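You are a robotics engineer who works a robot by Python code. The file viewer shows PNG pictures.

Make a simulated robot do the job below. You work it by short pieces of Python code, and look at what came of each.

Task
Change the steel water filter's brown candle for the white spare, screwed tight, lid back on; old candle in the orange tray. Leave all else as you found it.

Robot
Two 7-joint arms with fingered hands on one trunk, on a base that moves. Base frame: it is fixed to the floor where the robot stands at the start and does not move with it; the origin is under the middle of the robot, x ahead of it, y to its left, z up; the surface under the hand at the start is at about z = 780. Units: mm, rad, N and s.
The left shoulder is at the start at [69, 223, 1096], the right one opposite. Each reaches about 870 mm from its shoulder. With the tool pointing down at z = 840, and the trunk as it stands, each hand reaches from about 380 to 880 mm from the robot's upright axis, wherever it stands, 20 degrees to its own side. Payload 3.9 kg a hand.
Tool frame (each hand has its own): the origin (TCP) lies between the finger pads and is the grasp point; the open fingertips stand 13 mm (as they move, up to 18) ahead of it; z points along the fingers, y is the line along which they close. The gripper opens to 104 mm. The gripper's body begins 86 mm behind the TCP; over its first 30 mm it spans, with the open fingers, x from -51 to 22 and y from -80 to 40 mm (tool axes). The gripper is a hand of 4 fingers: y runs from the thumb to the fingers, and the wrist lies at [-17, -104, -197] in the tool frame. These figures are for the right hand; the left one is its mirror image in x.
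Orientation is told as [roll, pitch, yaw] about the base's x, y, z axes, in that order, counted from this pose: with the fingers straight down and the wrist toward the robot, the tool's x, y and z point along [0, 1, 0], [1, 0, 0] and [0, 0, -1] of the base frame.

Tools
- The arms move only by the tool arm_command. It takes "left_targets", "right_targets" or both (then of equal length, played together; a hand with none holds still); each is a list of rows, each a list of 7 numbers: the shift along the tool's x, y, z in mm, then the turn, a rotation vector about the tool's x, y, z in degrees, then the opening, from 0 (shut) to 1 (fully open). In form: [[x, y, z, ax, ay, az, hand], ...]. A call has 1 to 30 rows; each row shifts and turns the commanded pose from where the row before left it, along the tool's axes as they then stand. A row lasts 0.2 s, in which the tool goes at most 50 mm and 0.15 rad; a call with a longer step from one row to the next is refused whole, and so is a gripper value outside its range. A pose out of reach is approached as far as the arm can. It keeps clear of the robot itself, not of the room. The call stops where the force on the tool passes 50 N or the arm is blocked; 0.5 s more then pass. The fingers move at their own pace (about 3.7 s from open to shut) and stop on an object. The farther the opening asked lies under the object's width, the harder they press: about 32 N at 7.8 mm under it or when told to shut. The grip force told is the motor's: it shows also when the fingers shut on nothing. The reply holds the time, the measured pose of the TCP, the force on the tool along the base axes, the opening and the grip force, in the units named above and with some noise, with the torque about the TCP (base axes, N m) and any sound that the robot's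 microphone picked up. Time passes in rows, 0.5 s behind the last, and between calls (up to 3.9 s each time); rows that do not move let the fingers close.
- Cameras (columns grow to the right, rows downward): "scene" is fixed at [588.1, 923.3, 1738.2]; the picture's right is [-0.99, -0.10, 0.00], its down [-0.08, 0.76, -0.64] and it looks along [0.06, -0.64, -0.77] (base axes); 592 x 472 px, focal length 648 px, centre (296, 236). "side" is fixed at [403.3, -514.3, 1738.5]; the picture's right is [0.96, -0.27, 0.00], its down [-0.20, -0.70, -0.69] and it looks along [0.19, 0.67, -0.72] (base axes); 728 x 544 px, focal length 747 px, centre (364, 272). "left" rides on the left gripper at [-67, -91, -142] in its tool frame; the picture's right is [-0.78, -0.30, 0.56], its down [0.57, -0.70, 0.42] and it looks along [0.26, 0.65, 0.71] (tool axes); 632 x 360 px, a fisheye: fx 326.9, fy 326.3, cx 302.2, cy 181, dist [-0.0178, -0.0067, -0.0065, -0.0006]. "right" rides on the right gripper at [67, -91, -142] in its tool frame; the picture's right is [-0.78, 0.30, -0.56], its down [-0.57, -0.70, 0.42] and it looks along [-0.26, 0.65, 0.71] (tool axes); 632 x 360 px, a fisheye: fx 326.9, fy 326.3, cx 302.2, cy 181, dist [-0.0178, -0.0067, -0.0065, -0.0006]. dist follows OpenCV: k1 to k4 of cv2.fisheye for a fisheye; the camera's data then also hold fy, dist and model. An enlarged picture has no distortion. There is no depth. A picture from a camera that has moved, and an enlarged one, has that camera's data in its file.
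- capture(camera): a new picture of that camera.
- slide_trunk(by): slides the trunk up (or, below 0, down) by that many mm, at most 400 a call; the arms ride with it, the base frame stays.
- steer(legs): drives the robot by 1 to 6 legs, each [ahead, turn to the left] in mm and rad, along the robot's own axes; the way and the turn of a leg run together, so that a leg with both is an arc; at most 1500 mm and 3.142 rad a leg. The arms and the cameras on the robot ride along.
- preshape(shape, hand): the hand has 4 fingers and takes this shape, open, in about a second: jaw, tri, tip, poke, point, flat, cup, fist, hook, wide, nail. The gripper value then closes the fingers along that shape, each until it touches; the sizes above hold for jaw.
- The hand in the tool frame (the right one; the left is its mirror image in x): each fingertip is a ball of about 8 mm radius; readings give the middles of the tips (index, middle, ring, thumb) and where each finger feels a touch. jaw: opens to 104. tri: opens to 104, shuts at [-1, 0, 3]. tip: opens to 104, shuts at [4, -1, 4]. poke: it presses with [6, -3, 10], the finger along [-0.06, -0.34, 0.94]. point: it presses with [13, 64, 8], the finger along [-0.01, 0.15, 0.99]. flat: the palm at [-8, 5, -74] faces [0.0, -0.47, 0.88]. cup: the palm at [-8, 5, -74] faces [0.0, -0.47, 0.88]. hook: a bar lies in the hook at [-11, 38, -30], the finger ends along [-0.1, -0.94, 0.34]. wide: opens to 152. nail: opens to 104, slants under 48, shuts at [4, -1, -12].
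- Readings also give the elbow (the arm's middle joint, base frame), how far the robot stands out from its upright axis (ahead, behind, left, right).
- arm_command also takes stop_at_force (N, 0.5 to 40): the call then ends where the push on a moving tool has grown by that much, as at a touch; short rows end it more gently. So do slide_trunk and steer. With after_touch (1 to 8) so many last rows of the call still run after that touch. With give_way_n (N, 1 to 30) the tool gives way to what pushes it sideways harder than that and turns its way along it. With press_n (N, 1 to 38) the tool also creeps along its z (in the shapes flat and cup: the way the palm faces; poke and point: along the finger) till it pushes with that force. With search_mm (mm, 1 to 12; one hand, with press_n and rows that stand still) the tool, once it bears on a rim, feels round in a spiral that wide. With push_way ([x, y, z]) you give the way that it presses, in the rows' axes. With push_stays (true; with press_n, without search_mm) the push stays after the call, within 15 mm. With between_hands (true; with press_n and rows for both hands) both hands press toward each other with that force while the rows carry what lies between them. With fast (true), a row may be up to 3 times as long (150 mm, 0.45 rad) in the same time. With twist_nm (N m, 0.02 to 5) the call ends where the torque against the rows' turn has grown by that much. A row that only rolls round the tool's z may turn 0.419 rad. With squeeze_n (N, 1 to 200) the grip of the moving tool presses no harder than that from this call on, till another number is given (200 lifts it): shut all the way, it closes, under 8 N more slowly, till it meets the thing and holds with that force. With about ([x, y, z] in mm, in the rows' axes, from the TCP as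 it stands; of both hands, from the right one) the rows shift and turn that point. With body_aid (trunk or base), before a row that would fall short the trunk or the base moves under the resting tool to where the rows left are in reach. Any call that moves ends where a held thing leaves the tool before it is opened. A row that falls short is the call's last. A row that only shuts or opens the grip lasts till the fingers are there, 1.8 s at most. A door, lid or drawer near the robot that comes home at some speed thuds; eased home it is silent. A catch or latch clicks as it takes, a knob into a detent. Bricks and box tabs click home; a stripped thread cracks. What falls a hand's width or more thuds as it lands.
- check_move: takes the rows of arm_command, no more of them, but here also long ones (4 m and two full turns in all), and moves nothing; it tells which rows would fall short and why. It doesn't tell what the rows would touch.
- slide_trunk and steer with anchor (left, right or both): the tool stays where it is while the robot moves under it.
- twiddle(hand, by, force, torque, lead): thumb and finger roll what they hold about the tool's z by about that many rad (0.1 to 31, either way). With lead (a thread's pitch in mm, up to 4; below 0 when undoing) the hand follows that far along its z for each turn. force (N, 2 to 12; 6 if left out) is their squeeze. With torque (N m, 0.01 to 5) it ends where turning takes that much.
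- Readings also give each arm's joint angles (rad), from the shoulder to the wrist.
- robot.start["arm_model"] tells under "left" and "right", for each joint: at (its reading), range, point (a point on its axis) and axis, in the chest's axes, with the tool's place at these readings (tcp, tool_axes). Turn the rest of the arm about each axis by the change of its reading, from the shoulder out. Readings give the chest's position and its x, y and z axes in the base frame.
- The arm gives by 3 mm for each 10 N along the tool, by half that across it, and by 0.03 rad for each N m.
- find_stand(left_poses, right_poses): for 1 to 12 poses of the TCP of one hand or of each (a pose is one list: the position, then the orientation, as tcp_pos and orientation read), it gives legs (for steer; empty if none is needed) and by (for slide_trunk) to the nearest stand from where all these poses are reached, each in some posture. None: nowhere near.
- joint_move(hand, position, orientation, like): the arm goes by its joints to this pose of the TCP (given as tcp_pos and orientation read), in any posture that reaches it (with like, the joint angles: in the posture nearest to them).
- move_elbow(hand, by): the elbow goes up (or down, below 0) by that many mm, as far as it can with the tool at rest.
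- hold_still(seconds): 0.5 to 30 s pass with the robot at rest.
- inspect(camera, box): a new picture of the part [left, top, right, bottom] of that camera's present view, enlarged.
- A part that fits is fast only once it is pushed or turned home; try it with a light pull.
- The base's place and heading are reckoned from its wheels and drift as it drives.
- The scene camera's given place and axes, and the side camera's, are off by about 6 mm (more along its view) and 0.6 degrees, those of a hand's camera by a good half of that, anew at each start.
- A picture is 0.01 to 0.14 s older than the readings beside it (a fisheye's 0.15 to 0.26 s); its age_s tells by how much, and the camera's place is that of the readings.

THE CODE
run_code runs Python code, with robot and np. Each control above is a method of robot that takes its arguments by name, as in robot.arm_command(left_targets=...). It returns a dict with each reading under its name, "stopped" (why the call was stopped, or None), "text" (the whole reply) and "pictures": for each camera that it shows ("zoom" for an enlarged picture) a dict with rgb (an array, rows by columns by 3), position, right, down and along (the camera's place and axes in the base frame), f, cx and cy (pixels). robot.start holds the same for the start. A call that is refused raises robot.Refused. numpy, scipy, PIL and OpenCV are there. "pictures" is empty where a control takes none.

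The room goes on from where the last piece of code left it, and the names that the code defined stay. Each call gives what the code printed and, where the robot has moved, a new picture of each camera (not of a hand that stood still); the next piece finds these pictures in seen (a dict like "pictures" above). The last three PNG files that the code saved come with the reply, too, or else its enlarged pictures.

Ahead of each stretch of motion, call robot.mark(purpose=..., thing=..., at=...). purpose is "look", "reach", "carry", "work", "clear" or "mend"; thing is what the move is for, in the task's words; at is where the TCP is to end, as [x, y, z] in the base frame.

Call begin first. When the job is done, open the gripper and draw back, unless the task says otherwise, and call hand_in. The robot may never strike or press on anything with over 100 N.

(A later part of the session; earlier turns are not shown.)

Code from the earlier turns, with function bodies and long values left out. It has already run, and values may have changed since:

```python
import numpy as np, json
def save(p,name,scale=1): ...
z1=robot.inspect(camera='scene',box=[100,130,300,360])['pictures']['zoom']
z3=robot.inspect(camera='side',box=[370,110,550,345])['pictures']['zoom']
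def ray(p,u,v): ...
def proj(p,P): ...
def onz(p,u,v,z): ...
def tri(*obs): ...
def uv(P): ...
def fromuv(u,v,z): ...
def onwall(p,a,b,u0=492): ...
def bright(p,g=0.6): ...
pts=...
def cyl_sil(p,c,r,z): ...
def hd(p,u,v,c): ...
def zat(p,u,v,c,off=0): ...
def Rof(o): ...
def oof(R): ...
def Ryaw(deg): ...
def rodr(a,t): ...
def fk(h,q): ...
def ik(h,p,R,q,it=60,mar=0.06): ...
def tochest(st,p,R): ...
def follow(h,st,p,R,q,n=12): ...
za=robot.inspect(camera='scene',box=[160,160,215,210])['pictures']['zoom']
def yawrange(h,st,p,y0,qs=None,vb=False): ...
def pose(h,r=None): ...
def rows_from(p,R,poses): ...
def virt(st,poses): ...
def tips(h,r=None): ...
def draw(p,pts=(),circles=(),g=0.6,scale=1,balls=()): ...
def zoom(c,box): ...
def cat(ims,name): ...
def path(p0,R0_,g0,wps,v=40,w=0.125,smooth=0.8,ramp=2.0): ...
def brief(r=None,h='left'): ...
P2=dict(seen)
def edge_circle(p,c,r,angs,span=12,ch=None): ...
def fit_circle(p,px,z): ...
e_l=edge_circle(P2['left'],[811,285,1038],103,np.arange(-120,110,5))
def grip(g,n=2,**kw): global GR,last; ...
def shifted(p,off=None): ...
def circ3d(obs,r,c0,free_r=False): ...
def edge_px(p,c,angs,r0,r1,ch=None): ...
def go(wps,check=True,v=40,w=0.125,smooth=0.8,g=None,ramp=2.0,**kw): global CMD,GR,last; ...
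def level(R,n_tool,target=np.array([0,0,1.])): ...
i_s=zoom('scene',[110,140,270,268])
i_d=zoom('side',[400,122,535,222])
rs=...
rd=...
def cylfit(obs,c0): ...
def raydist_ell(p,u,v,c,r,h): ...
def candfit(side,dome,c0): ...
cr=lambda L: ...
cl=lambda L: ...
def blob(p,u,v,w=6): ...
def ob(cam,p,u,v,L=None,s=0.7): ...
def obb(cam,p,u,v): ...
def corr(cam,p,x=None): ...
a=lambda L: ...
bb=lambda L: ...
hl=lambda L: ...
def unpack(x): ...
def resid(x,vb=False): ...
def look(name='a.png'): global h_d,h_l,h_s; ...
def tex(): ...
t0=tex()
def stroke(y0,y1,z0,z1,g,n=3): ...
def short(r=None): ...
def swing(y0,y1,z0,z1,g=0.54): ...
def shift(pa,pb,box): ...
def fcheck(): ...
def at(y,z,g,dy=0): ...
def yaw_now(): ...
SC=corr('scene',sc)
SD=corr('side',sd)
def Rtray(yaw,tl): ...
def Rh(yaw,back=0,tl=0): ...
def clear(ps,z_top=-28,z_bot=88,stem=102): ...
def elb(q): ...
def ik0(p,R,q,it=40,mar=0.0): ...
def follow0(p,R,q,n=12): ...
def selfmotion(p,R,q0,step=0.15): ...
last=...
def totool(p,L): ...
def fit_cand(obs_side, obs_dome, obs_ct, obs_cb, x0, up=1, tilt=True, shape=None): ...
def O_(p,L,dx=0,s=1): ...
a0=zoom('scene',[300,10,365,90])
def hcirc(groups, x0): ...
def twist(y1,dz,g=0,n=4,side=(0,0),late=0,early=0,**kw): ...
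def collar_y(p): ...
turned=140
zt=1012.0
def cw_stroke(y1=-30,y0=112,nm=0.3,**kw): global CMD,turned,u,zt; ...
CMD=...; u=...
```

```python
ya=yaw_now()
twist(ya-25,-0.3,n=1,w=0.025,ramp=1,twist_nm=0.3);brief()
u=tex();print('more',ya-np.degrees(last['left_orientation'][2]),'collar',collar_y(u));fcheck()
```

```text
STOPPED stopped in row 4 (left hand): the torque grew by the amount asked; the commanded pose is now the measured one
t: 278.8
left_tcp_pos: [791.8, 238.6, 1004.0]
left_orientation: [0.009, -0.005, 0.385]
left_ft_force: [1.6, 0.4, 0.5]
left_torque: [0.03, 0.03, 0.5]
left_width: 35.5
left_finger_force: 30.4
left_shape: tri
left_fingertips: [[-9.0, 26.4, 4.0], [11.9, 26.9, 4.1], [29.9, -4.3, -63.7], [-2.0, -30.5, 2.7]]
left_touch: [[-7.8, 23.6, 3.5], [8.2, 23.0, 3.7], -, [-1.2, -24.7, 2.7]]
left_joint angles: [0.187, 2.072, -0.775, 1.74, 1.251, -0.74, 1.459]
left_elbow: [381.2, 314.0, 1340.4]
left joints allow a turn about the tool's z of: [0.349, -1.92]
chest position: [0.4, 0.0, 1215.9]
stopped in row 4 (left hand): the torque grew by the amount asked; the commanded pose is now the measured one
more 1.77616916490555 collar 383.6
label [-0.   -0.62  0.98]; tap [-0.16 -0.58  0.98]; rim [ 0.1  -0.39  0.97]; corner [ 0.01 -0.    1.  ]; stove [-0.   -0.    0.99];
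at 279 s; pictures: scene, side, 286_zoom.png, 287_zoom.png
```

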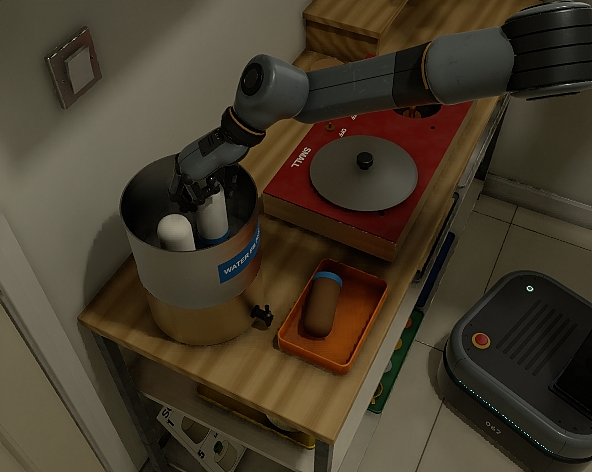

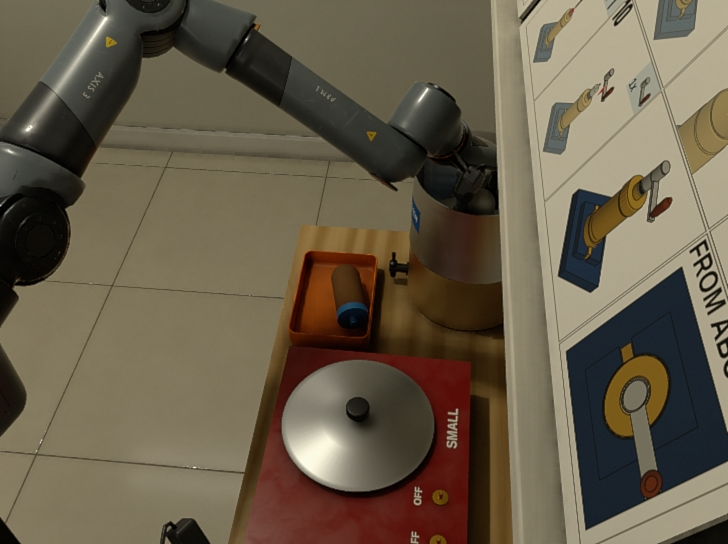

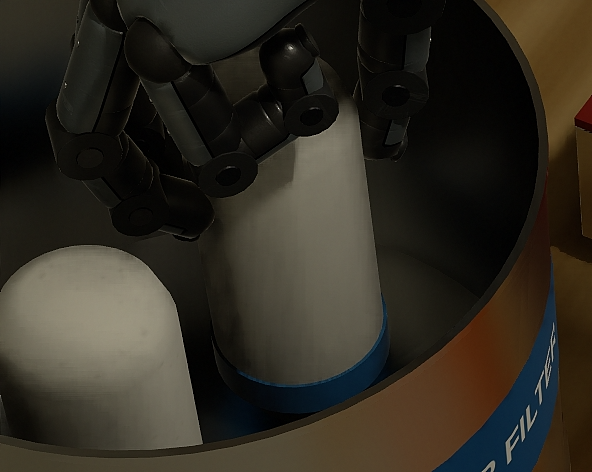

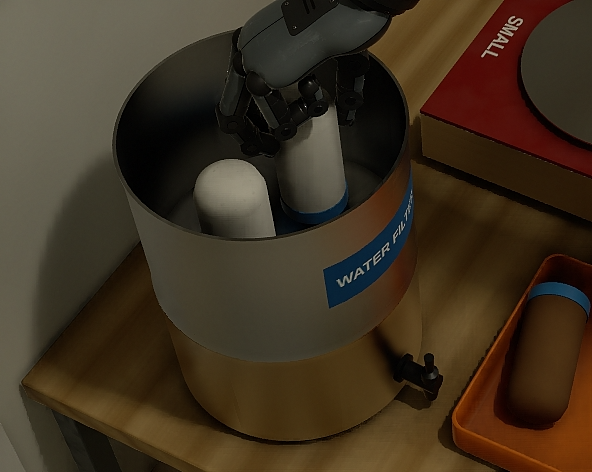

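```python
c0=zoom('scene',[195,195,235,250])
ya=yaw_now()
twist(ya-20,-0.2,n=1,w=0.02,ramp=1,twist_nm=0.28);brief()
u=tex();print('more',ya-np.degrees(last['left_orientation'][2]),'collar',collar_y(u));fcheck()
c1=zoom('scene',[195,195,235,250])
print('white shift',shift(t0,u,(20,235,200,380)),'rim near',shift(t0,u,(300,400,450,450)))
cat([draw(c0,g=.8),draw(c1,g=.8)],'a.png')
```

```text
STOPPED stopped in row 4 (left hand): the torque grew by the amount asked; the commanded pose is now the measured one
t: 280.0
left_tcp_pos: [792.2, 238.6, 1003.9]
left_orientation: [0.012, -0.004, 0.379]
left_ft_force: [1.2, -0.5, 0.5]
left_torque: [0.03, 0.01, 0.66]
left_width: 35.6
left_finger_force: 29.5
left_shape: tri
left_fingertips: [[-9.0, 26.4, 4.0], [11.5, 25.8, 4.1], [29.9, -4.3, -63.7], [-2.0, -30.5, 2.7]]
left_touch: [[-7.7, 23.0, 3.9], [9.1, 21.9, 4.2], -, [-0.9, -25.1, 3.1]]
left_joint angles: [0.187, 2.07, -0.777, 1.738, 1.253, -0.737, 1.449]
left_elbow: [381.2, 314.0, 1340.4]
left joints allow a turn about the tool's z of: [0.349, -1.92]
chest position: [0.4, -0.3, 1215.9]
stopped in row 4 (left hand): the torque grew by the amount asked; the commanded pose is now the measured one
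more 0.34377467707849263 collar 383.6
label [-0.01 -0.61  0.98]; tap [-0.17 -0.55  0.98]; rim [ 0.09 -0.39  0.97]; corner [0.   0.01 1.  ]; stove [-0.   -0.    0.98]; 
white shift [-0.15 -1.05  0.87] rim near [ 1.2  -1.92  0.94]
at 280 s; pictures: scene, side, a.png
```

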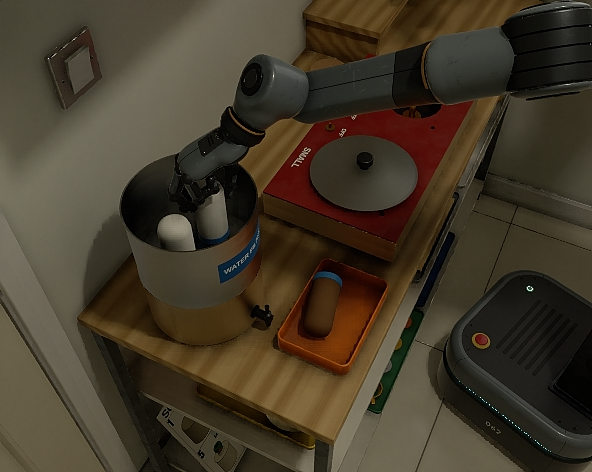

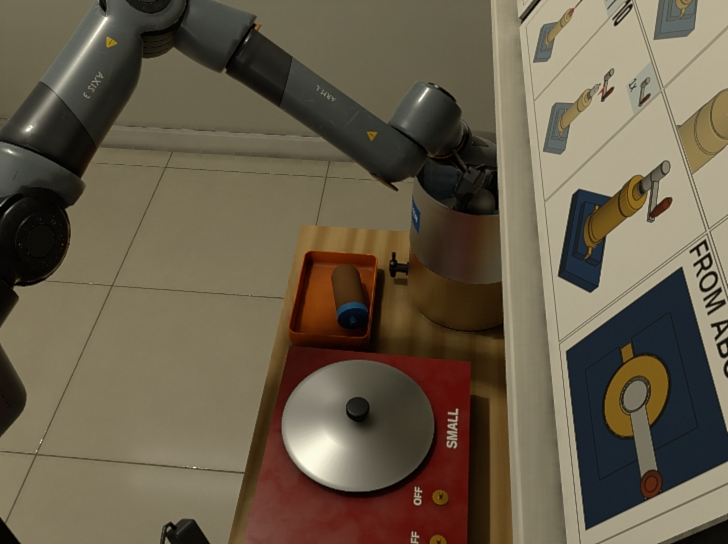

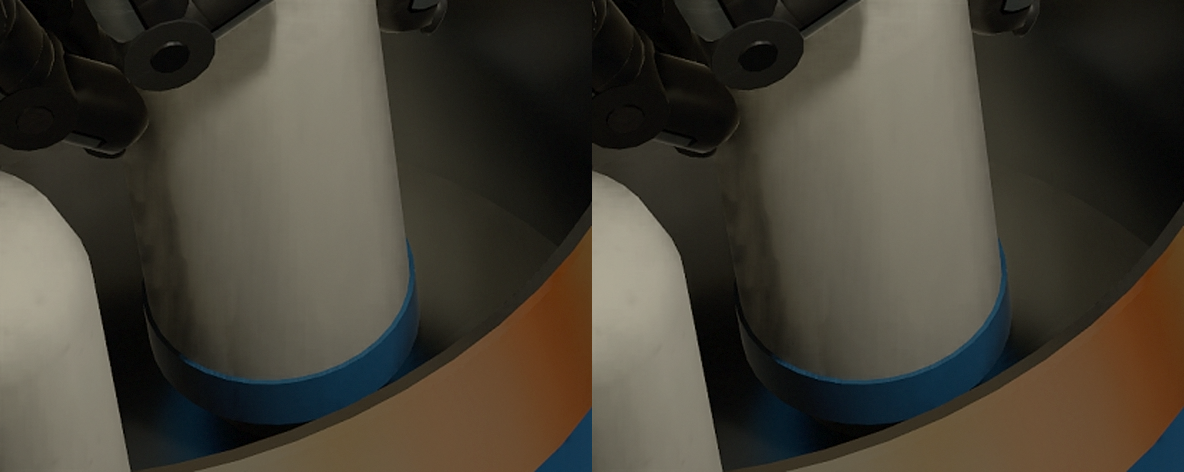

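```python
g_s=zoom('scene',[340,138,392,184]);g_d=zoom('side',[328,383,388,438])
cat([draw(g_s,g=.5),draw(g_d,g=.5)],'a.png')
print(tri((SC,365.5,157.5),(SD,358,407.5)))
p,R=CMD
wp=[(p+[0,0,50],Ryaw(24),0.58),([770,215,1080],Ryaw(28),0.58),([640,95,1075],Ryaw(42),0.55),([541,17,975],Ryaw(52),0.52),([541,17,922],Ryaw(52),0.5)]
ps=path(p,R,0.56,wp,v=38,smooth=0.7);print(len(ps),robot.check_move(left_targets=rows_from(p,R,ps+[([541,17,892],Ryaw(52),0.5)]))['text'].split('\n')[0]);print(clear(ps)[:,8:].min(0))
```

```text
(array([543.7,  19.2, 903. ]), [0.6, 0.6])
15 every row is in reach
[10. 15.]
at 280 s; pictures: scene, side, a.png
```

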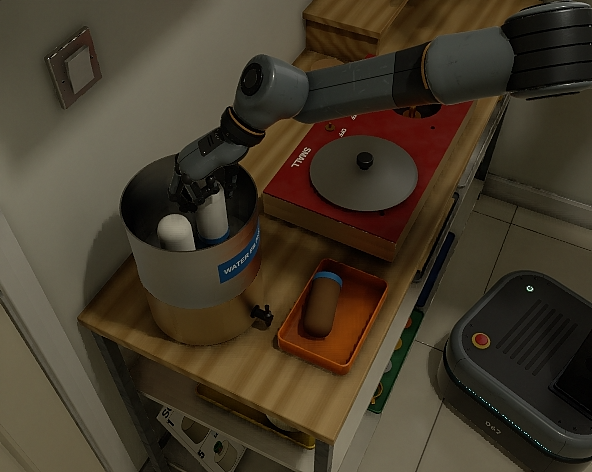

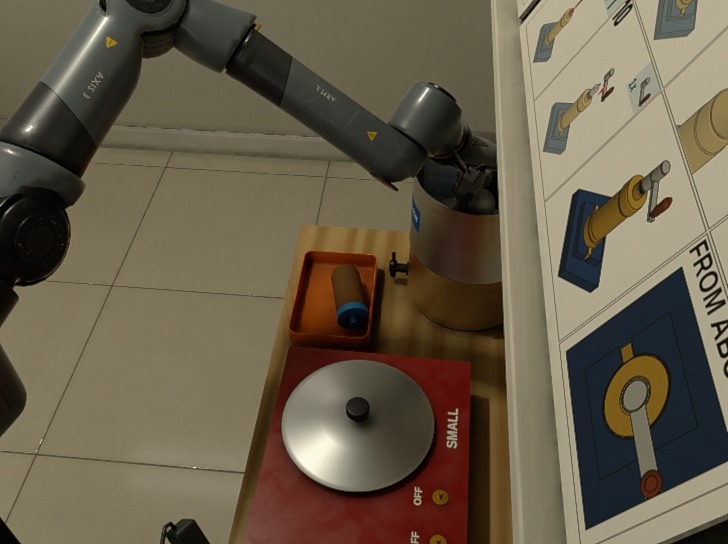

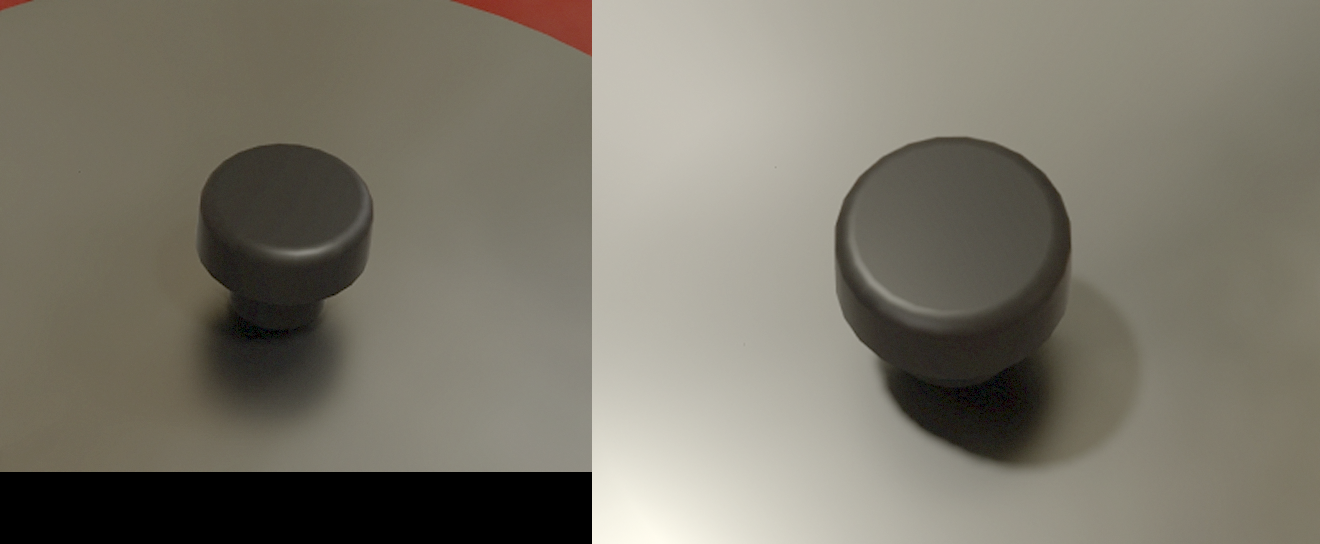

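```python
KS,_=tri((corr('scene',g_s),286.5,196),(corr('side',g_d),953-592,225));print(KS,_)
robot.mark(purpose='clear',thing='white spare candle',at=[770,215,1080])
grip(0.55,1);short();CMD=pose('left');p=CMD[0]
robot.mark(purpose='reach',thing='lid',at=[KS[0],KS[1],KS[2]-3])
go([(p+[0,0,55],Ryaw(24),0.56),([772,217,1085],Ryaw(28),0.56),([640,95,1078],Ryaw(42),0.55),([*KS[:2],978],Ryaw(52),0.5),([*KS[:2],926],Ryaw(52),0.48)],v=34,smooth=0.6,ramp=3);brief();L13=last
k_l=zoom('left',[285,205,395,315]);k_s=zoom('scene',[325,110,410,190]);u=tex();v_s=zoom('scene',[110,140,270,268]);v_d=zoom('side',[400,122,535,222]);print(collar_y(u))
cat([draw(corr('left',k_l),g=.5,circles=[(KS-[0,0,1.5],16.2),(KS-[0,0,12],16.2)],balls=tips('left')),draw(corr('scene',k_s),balls=tips('left'))],'a.png')
cat([draw(v_s,g=.5,scale=1.2),draw(v_d,g=.5)],'b.png')
print(totool(k_l,last)['position'])
```

```text
[544.1  20.6 905.1] [0.1, 0.1]
281.4 [790.1, 240.1, 1004.4] [ 0.6 -0.2 20.6] F [0.2, -0.1, 0.8] [0.21, 0.05, 0.33] T [-0.01, 0.01, -0.04] w 57.7 0.0 None []
t: 286.1
left_tcp_pos: [545.3, 21.3, 927.4]
left_orientation: [0.0, 0.001, 0.904]
left_ft_force: [-0.4, 0.1, -0.5]
left_torque: [0.01, 0.01, 0.02]
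left_width: 50.0
left_finger_force: 0.0
left_shape: tri
left_fingertips: [[-10.3, 33.1, 3.7], [11.2, 33.2, 4.0], [29.8, -7.7, -53.4], [0.2, -34.2, 3.1]]
left_joint angles: [0.304, 1.454, -0.688, 2.41, 0.878, -1.946, 2.588]
left_elbow: [431.1, 297.2, 1176.6]
left joints allow a turn about the tool's z of: [5.411, -0.349]
chest position: [0.5, -0.1, 1216.4]
383.6
[ -66.467  -88.958 -142.311]
at 286 s; pictures: scene, left, side, a.png, b.png
```

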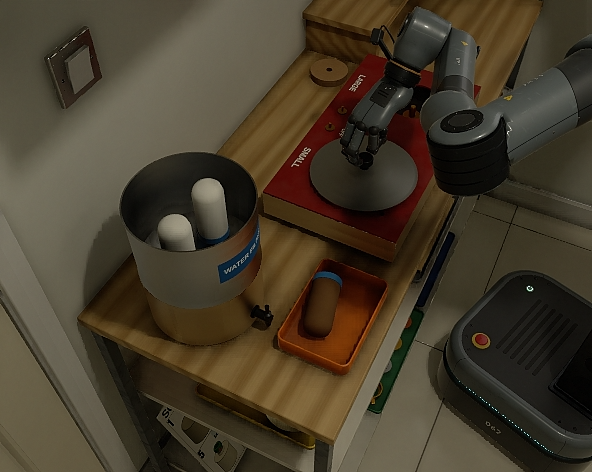

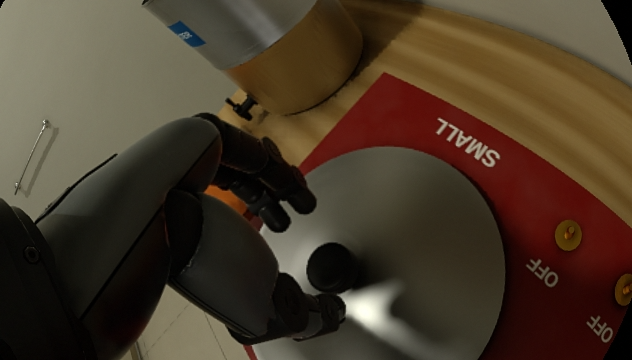

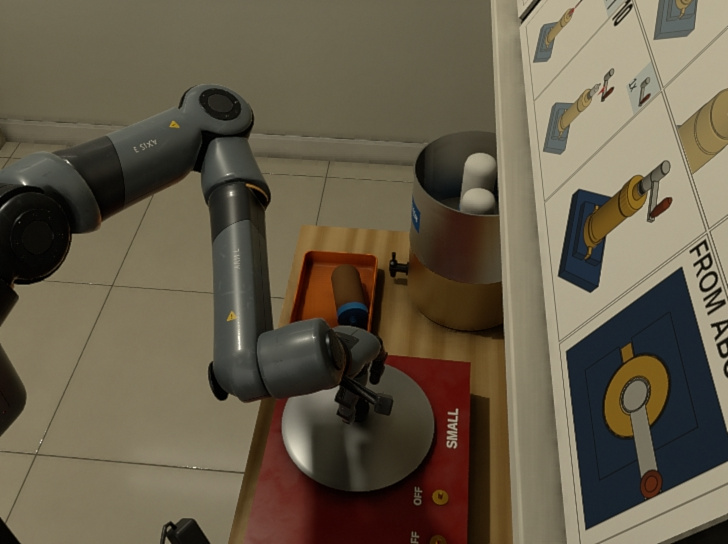

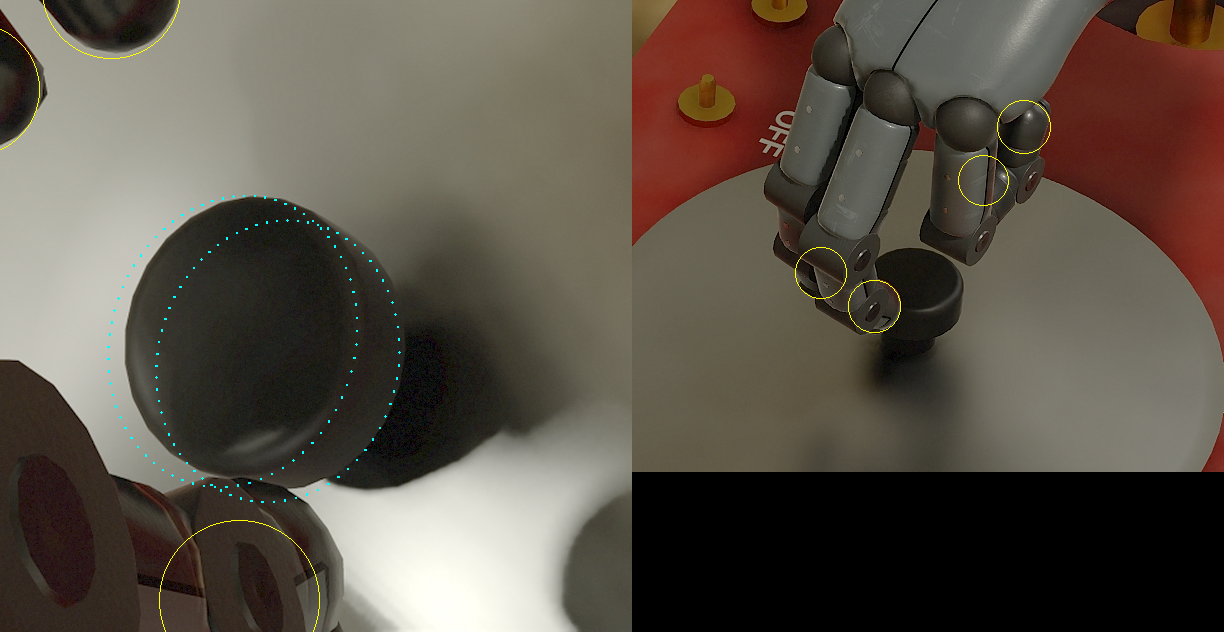

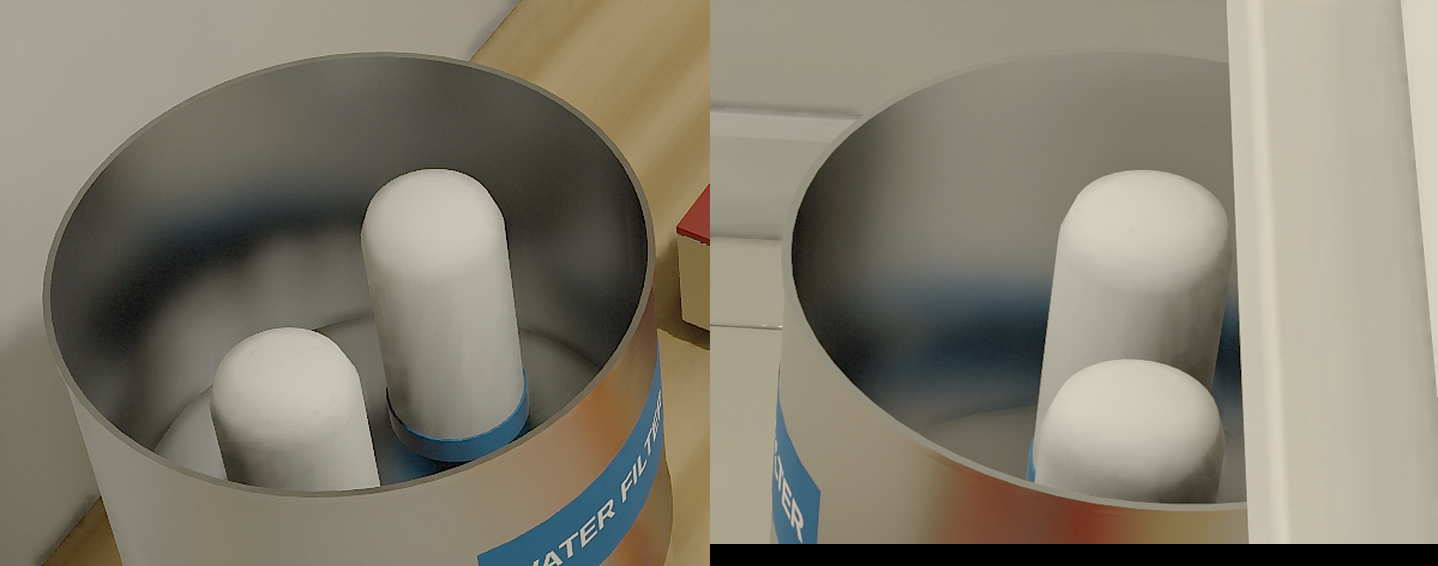

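```python
P13=dict(seen);q=corr('left',P13['left'])
e13=edge_circle(q,[KS[0],KS[1],870],104,np.arange(-75,100,5),span=10)
for z in (866,869,872):print(z,fit_circle(q,e13,z))
q2=corr('left',P2['left'])
for z in (1040,1043,1046):print(z,fit_circle(q2,e_l[3:-8],z))
print(tri((corr('left',k_l),241,335),(corr('scene',g_s),286.5,199),(corr('side',g_d),953-592,229)))
print(tri((corr('left',k_l),241,335),(corr('scene',g_s),286.5,199)))
```

```text
866 (array([543.7,  22.5, 104.5]), np.float64(0.3))
869 (array([543.8,  20.9, 103. ]), np.float64(0.29))
872 (array([543.8,  19.3, 101.5]), np.float64(0.29))
1040 (array([810.7, 280. , 104.8]), np.float64(0.33))
1043 (array([810.3, 278.7, 103.3]), np.float64(0.32))
1046 (array([809.9, 277.3, 101.9]), np.float64(0.32))
(array([544.4,  19.9, 903.7]), [1.0, 0.4, 0.8])
(array([544.4,  19.3, 903.1]), [0.5, 0.5])
at 286 s; pictures: none, as the robot has not moved
```

```python
CMD=pose('left');KG=np.array([544.0,20.6,901.0])
robot.mark(purpose='reach',thing='lid',at=list(map(float,KG)))
go([(KG,Ryaw(52),0.44)],v=10,stop_at_force=7);short()
b0=zoom('scene',[295,120,430,225])
if not last['stopped'] and abs(last['left_tcp_pos'][2]-KG[2])<2.2:
    grip(0,4,squeeze_n=22);brief()
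L14=last
b1=zoom('scene',[295,120,430,225]);k_l=zoom('left',[230,170,400,330])
cat([draw(b0),draw(b1),draw(k_l,g=.45)],'a.png')
```

```text
287.8 [544.4, 21.9, 901.1] [ 0.1  0.1 52.4] F [0.9, 0.0, 0.5] None T [0.02, 0.0, -0.01] w 46.0 0.1 None []
t: 289.9
left_tcp_pos: [544.3, 21.8, 901.2]
left_orientation: [0.001, 0.002, 0.914]
left_ft_force: [0.3, -0.9, -0.3]
left_mean force: [-0.09, -0.22, -0.04]
left_torque: [0.01, -0.02, 0.02]
left_width: 20.7
left_finger_force: 21.7
left_shape: tri
left_fingertips: [[-7.2, 17.9, 4.3], [10.9, 17.0, 2.3], [30.2, -7.0, -61.6], [0.2, -20.3, 2.8]]
left_touch: [[-6.3, 13.5, 4.0], [7.2, 12.8, 4.1], -, [0.6, -16.3, 3.6]]
left_joint angles: [0.293, 1.403, -0.749, 2.367, 0.805, -1.925, 2.599]
left_elbow: [429.7, 293.2, 1161.0]
left joints allow a turn about the tool's z of: [1.92, -0.349]
chest position: [0.3, -0.1, 1216.4]
at 290 s; pictures: scene, left, side, a.png
```

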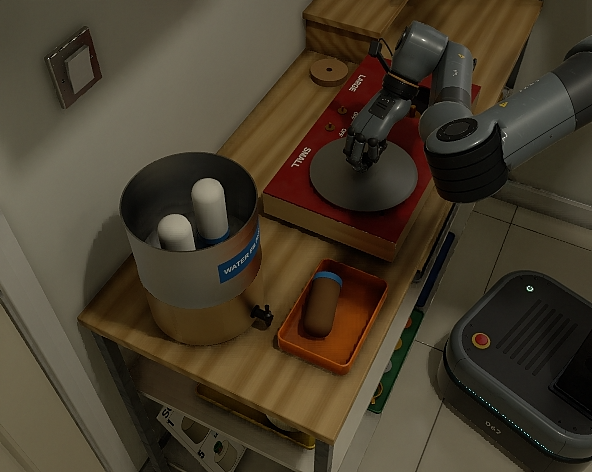

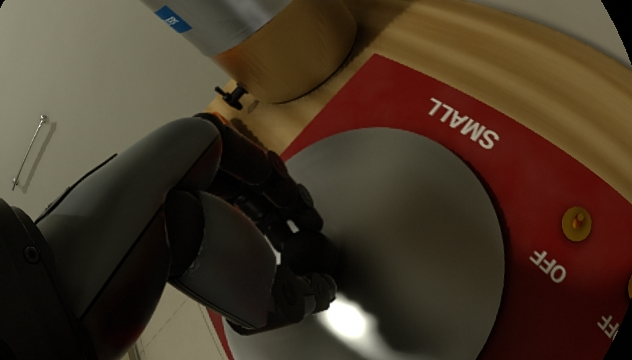

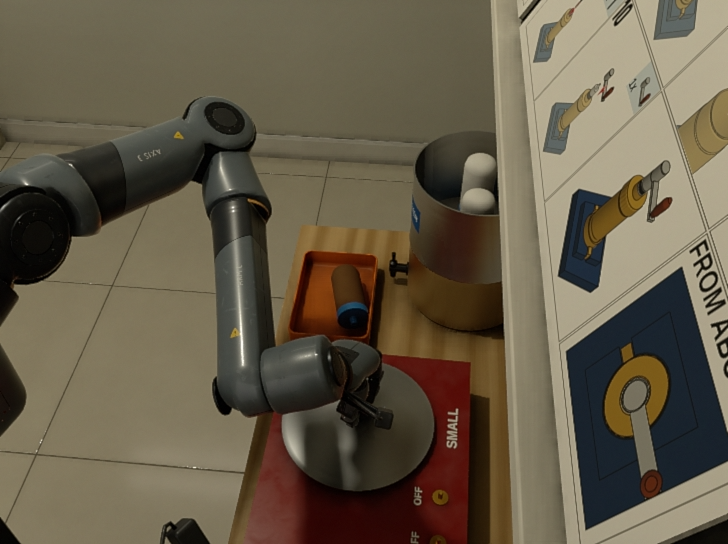

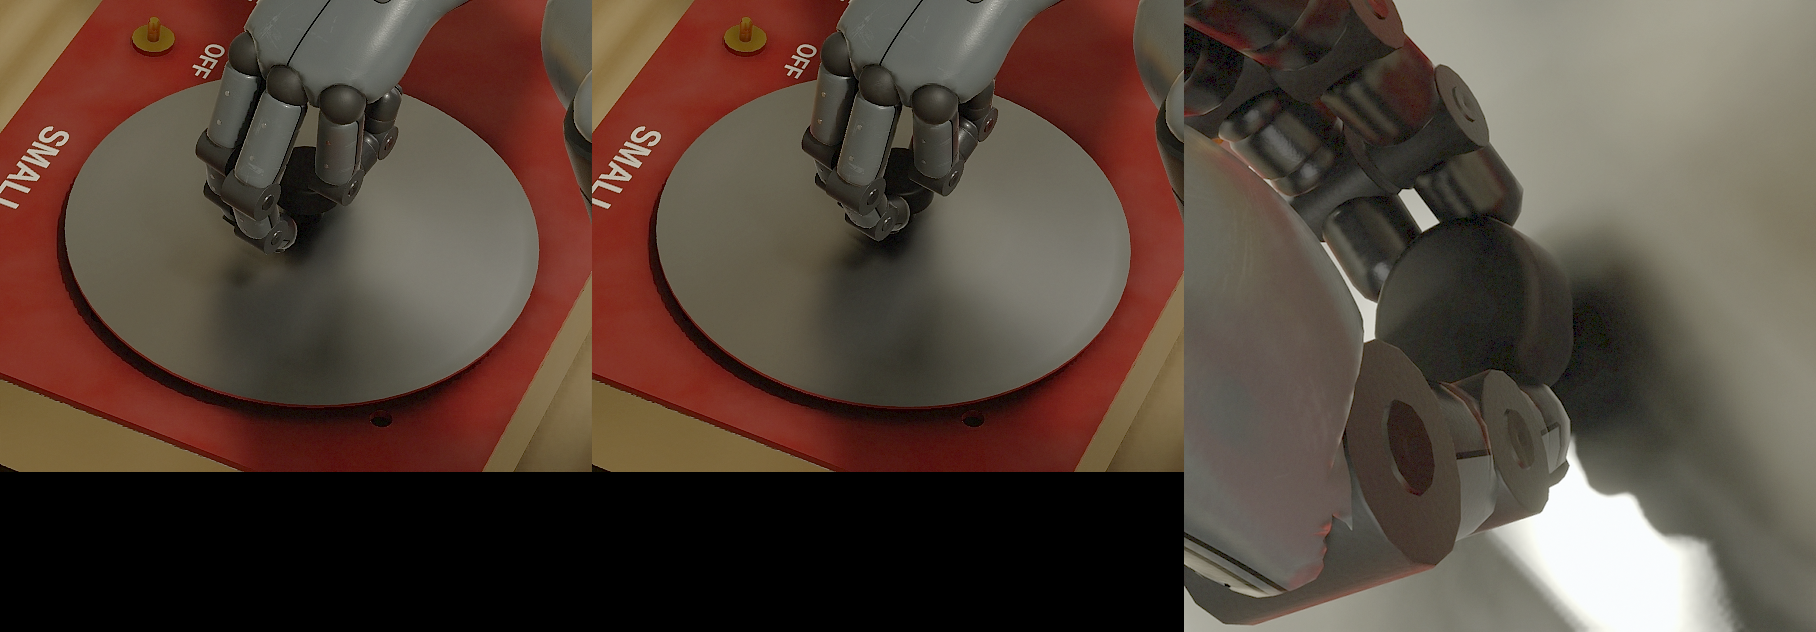

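```python
P14=dict(seen);CMD=pose('left');p=CMD[0]
LT=np.array([810.6,279.6])
robot.mark(purpose='carry',thing='lid',at=[*LT,1075])
wp=[(p+[0,0,70],Ryaw(52),0),([605,85,1116],Ryaw(46),0),([*LT,1116],Ryaw(33),0),([*LT,1096],Ryaw(33),0)]
ps=path(*CMD,0,wp,v=28,smooth=0.9,ramp=3)
print([(round(np.linalg.norm(a[:2]-LT)),round(a[2])) for a,_,_ in ps])
assert all(np.linalg.norm(a[:2]-LT)>235 or a[2]>1095 for a,_,_ in ps)
go(wp,v=28,smooth=0.9,ramp=3);brief();L15=last
k_s=zoom('scene',[100,115,280,275]);k_d=zoom('side',[395,100,535,240]);lf=robot.capture(camera='left')['pictures']['left']
cat([draw(k_s,g=.5,scale=1.2),draw(k_d,g=.5)],'a.png')
q=corr('left',lf);e15=edge_circle(q,[*LT,1063.3],103.5,np.arange(-95,80,5),span=6);print(fit_circle(q,e15,1063.3),circ3d([(q,e15)],103.3,[*LT,1063]))
q=corr('left',P14['left']);e14=edge_circle(q,[544,21,868.5],103.5,np.arange(-75,100,5),span=6);print(fit_circle(q,e14,868.5),circ3d([(q,e14)],103.3,[544,21,868]))
```

```text
[(371, 906), (371, 919), (370, 942), (366, 968), (357, 992), (344, 1016), (330, 1039), (316, 1062), (301, 1085), (285, 1103), (263, 1113), (237, 1116), (210, 1116), (183, 1116), (156, 1116), (129, 1116), (102, 1116), (75, 1116), (48, 1116), (24, 1113), (8, 1106), (2, 1099), (0, 1096)]
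t: 295.0
left_tcp_pos: [810.2, 276.5, 1095.9]
left_orientation: [0.001, -0.004, 0.569]
left_ft_force: [0.4, 0.4, -2.4]
left_torque: [-0.01, 0.03, -0.01]
left_width: 20.2
left_finger_force: 22.0
left_shape: tri
left_fingertips: [[-7.2, 17.9, 4.3], [10.9, 17.0, 2.3], [31.1, -4.5, -63.0], [0.2, -20.3, 2.8]]
left_touch: [[-6.4, 12.8, 3.9], [7.6, 13.1, 4.1], -, [-0.2, -16.0, 3.3]]
left_joint angles: [0.387, 2.087, -0.768, 1.587, 1.429, -0.998, 1.316]
left_elbow: [373.1, 316.2, 1346.4]
left joints allow a turn about the tool's z of: [1.745, -1.396]
chest position: [0.7, 0.9, 1214.2]
(array([806.6, 279.8, 105.4]), np.float64(0.56)) (array([ 811.745,  278.654, 1063.58 ,    0.049,   -0.035]), np.float64(0.27582243762833514))
(array([543.7,  20.7, 102.7]), np.float64(0.15)) (array([547.399,  22.632, 858.566,  -0.019,  -0.059]), np.float64(0.24694000637725821))
at 295 s; pictures: scene, left, side, a.png
```

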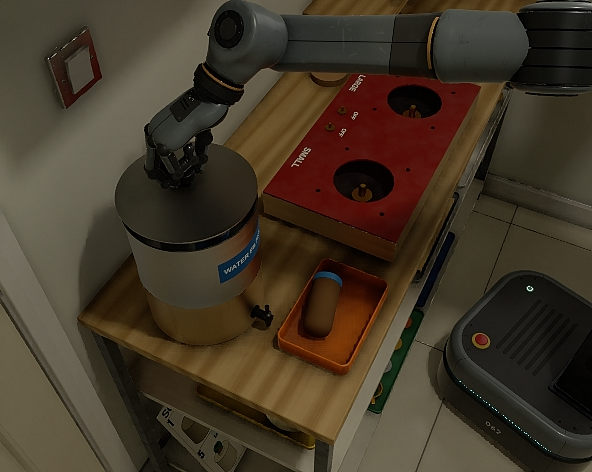

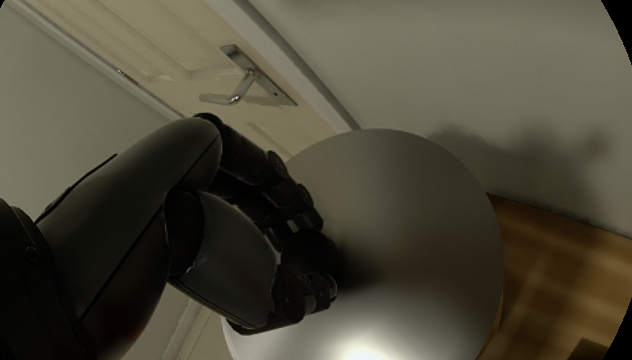

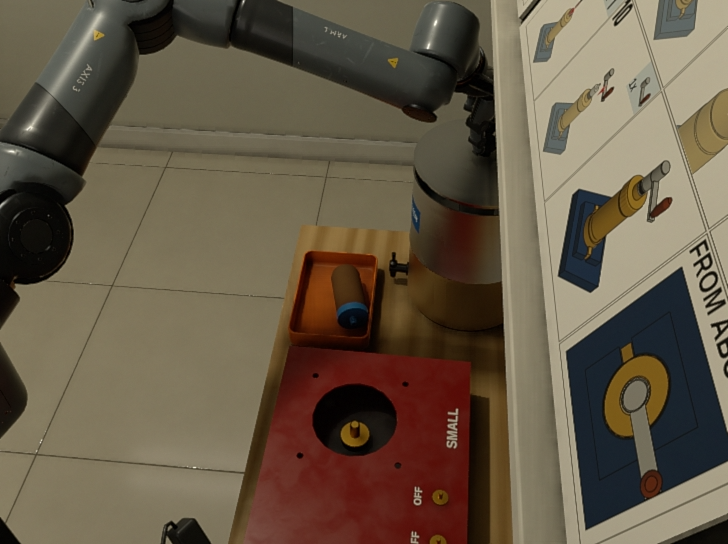

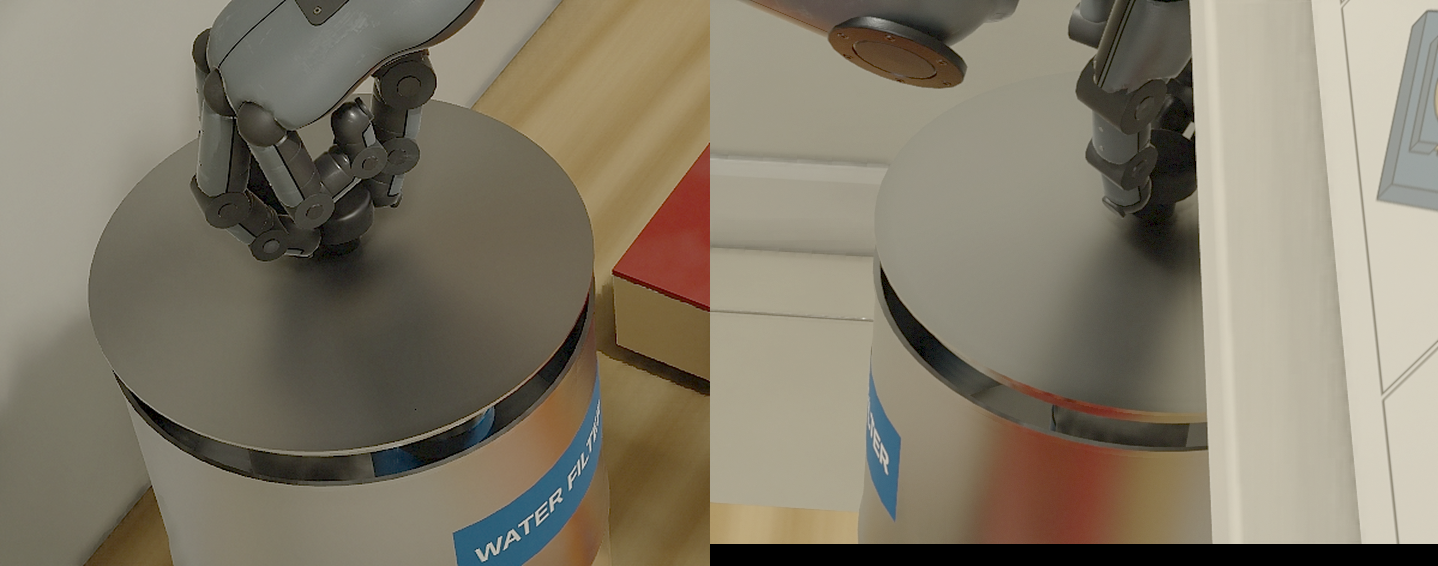

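```python
Ks=corr('scene',k_s);Kd=corr('side',k_d)
ps_=np.array([(88,292),(97,245),(125,197),(170,156),(450,99),(500,119),(550,157),(585,205),(594,255),(580,310),(545,360),(480,413),(400,443),(310,452),(220,437),(150,400),(105,350)])/1.2
pd_=np.array([(875,220),(884,175),(910,135),(950,106),(884,268),(915,315),(970,358),(1040,390),(1120,408),(1200,412)])-[710,0]
print('lid',circ3d([(Ks,ps_),(Kd,pd_)],103.3,[*LT,1063],True))
print('rim',circ3d([(corr('scene',i_s),rs),(corr('side',i_d),rd)],98.9,[*LT,1040],True))
print('lid at start',circ3d([(corr('scene',z1),pts),(corr('side',z3),[(253,135),(262,105),(285,76),(262,175),(300,213),(360,238),(430,246)])],103.3,[*LT,1040],True))
print(shift(i_s,v_s,(30,200,120,380)),shift(i_s,v_s,(200,30,480,110)),i_s['f']/975)
```

```text
lid (array([ 810.845,  278.654, 1062.444,    0.003,   -0.014,  103.044]), np.float64(0.5436754330919626))
rim (array([ 809.917,  279.484, 1040.811,   -0.011,    0.002,   98.828]), np.float64(0.2723677414672778))
lid at start (array([ 809.943,  279.797, 1043.09 ,   -0.043,   -0.   ,  103.332]), np.float64(0.4250895665462906))
[-0.25 -0.68  0.98] [-0.37 -0.81  0.93] 2.4523076923076923
at 295 s; pictures: none, as the robot has not moved
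```

```python
CMD=pose('left');p,R=CMD
go([(p+[-0.6,0.9,-7],R,0),(p+[-0.6,0.9,-27],R,0)],v=3,ramp=1,stop_at_force=8);brief()
k_s=zoom('scene',[100,130,300,360]);k_d=zoom('side',[370,110,550,345])
cat([draw(z1,g=.5),draw(k_s,g=.5)],'a.png');cat([draw(z3,g=.5),draw(k_d,g=.5)],'b.png')
```

```text
STOPPED stopped in row 11 (left hand): the force on the tool changed by as much as was asked; the commanded pose now lies on the row's line, as far along as the tool got
t: 297.9
left_tcp_pos: [812.4, 278.1, 1076.6]
left_orientation: [0.001, -0.004, 0.572]
left_ft_force: [-0.6, -0.4, 0.3]
left_torque: [-0.04, 0.02, -0.01]
left_width: 20.7
left_finger_force: 21.6
left_shape: tri
left_fingertips: [[-7.6, 17.5, 3.0], [11.2, 16.9, 4.2], [30.3, -3.9, -64.0], [0.2, -20.3, 2.8]]
left_touch: [[-5.6, 12.6, 3.9], [8.4, 13.1, 3.4], -, [0.6, -16.0, 3.0]]
left_joint angles: [0.368, 2.065, -0.785, 1.59, 1.398, -0.967, 1.351]
left_elbow: [377.1, 315.6, 1338.5]
left joints allow a turn about the tool's z of: [1.745, -1.396]
chest position: [-0.5, 0.2, 1214.4]
stopped in row 11 (left hand): the force on the tool changed by as much as was asked; the commanded pose now lies on the row's line, as far along as the tool got
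at 298 s; pictures: scene, left, side, a.png, b.png
```

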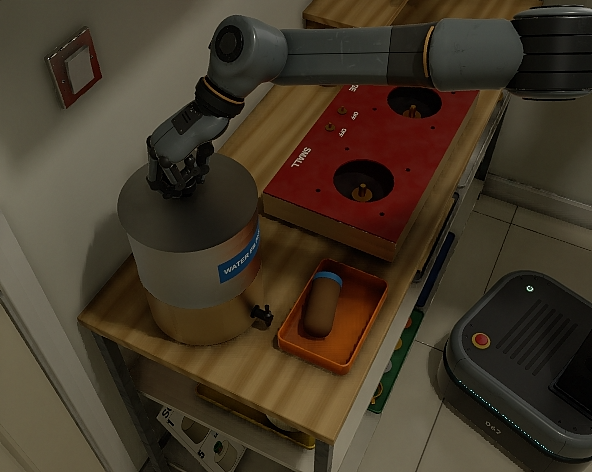

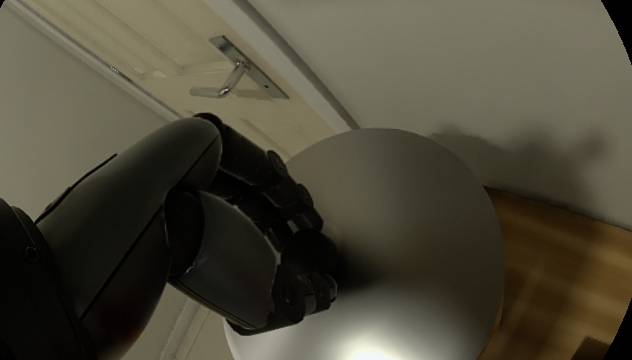

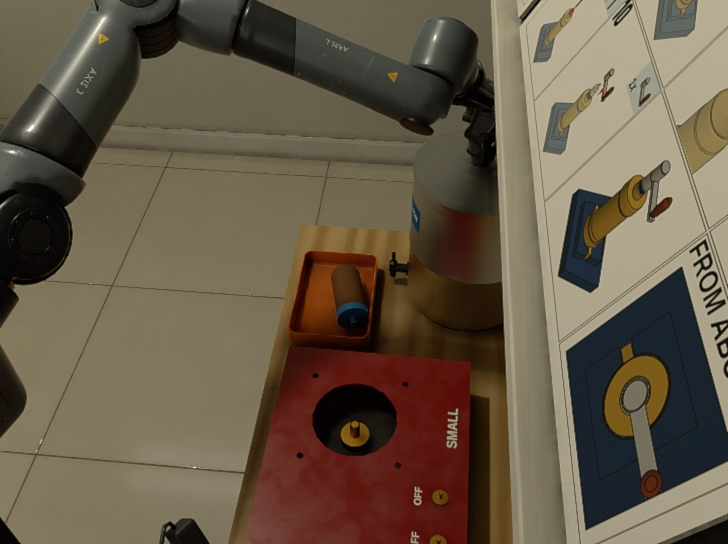

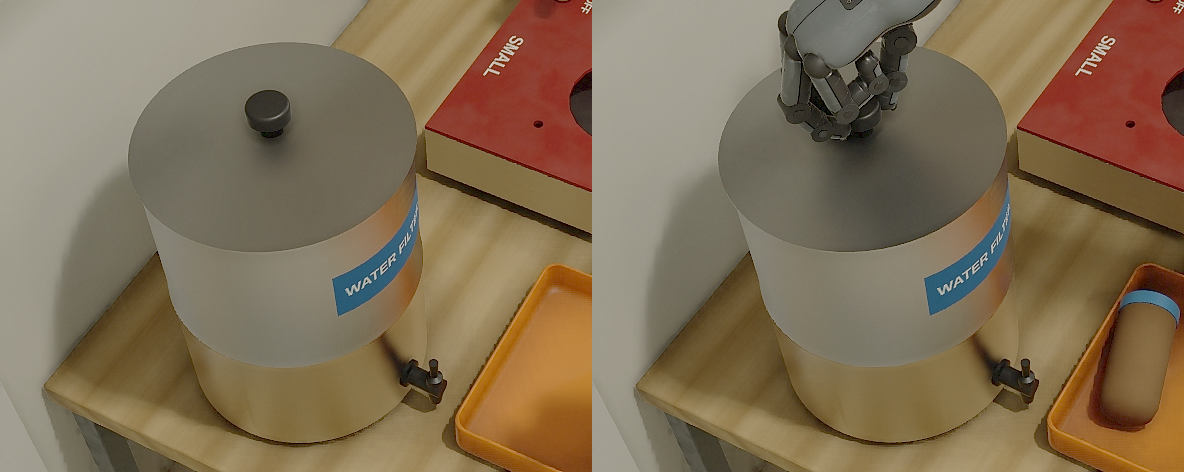

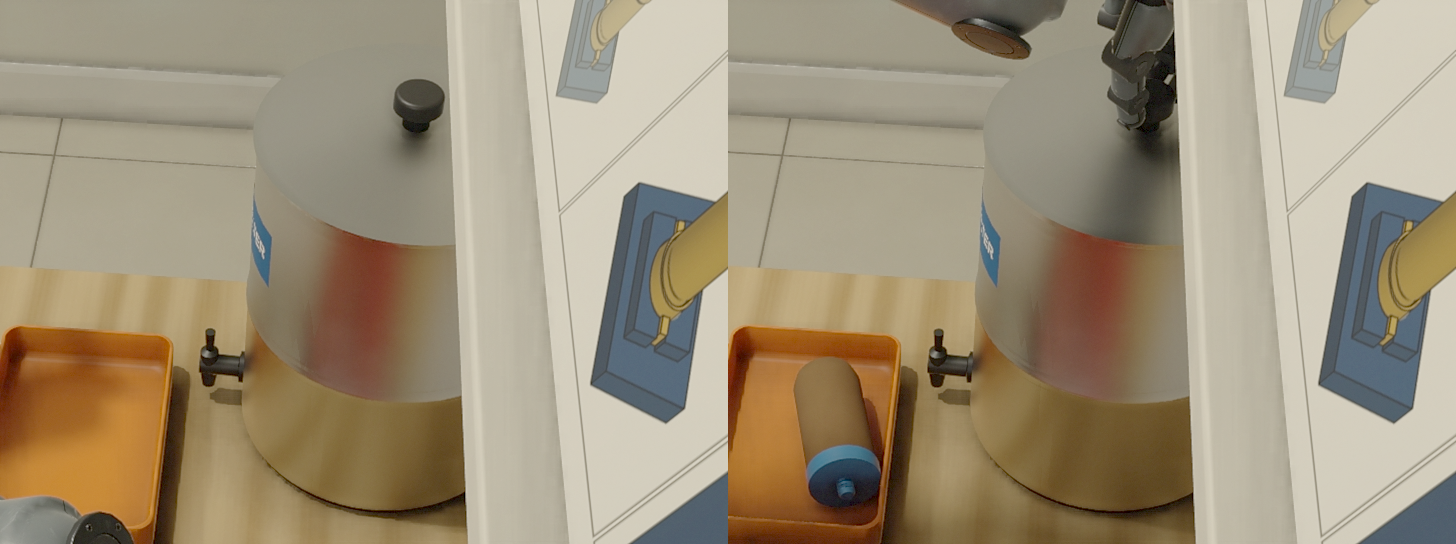

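```python
robot.mark(purpose='clear',thing='lid',at=[640,90,1095])
p,R=CMD
wp=[(p+[0,0,38],R,0.55),([745,212,1116],Ryaw(32),0.75),([640,90,1095],Ryaw(30),1.0)]
print(robot.check_move(left_targets=rows_from(p,R,path(p,R,.48,wp,28,smooth=.6)))['text'].split('\n')[0])
grip(0.48,1);short()
go(wp,v=28,smooth=0.6,ramp=2.5);brief()
e_s=zoom('scene',[100,130,300,360]);e_d=zoom('side',[370,110,550,345]);ea=zoom('scene',[160,160,215,210]);ed=zoom('side',[455,130,515,185])
print('knob shift px',shift(z1,e_s,(240,85,296,142)),shift(z3,e_d,(388,74,446,136)),'tray',shift(z1,e_s,(450,380,490,450)))
print('stand',shift(a0,zoom('scene',[300,10,365,90]),(160,395,350,456)))
cat([draw(z1,g=.5),draw(e_s,g=.5)],'a.png');cat([draw(za,g=.5),draw(ea,g=.5)],'b.png');cat([draw(z3,g=.5),draw(e_d,g=.5)],'c.png')
```

```text
every row is in reach
299.3 [810.8, 277.1, 1072.9] [ 0.1 -0.2 32.8] F [0.2, -0.7, -0.5] [0.27, 0.58, 0.63] T [-0.01, -0.02, 0.0] w 49.5 0.1 None []
t: 302.4
left_tcp_pos: [637.2, 89.1, 1091.9]
left_orientation: [0.002, -0.001, 0.522]
left_ft_force: [-0.2, -0.3, -0.3]
left_torque: [0.0, 0.01, 0.02]
left_width: 92.5
left_finger_force: 0.1
left_shape: tri
left_fingertips: [[-11.7, 58.9, 2.3], [10.6, 59.4, 3.0], [29.9, -7.2, -53.7], [-0.5, -60.5, 0.9]]
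left_joint angles: [0.459, 2.339, -0.611, 2.37, 1.396, -1.206, 1.916]
left_elbow: [321.8, 307.6, 1404.5]
left joints allow a turn about the tool's z of: [4.538, -0.698]
chest position: [-0.2, 0.2, 1214.4]
knob shift px [-1.86 -0.21  0.98] [ 2.01 -0.18  0.97] tray [0.1  0.2  0.98]
stand [-0.72 -0.28  0.25]
at 304 s; pictures: scene, left, side, a.png, b.png, c.png
```

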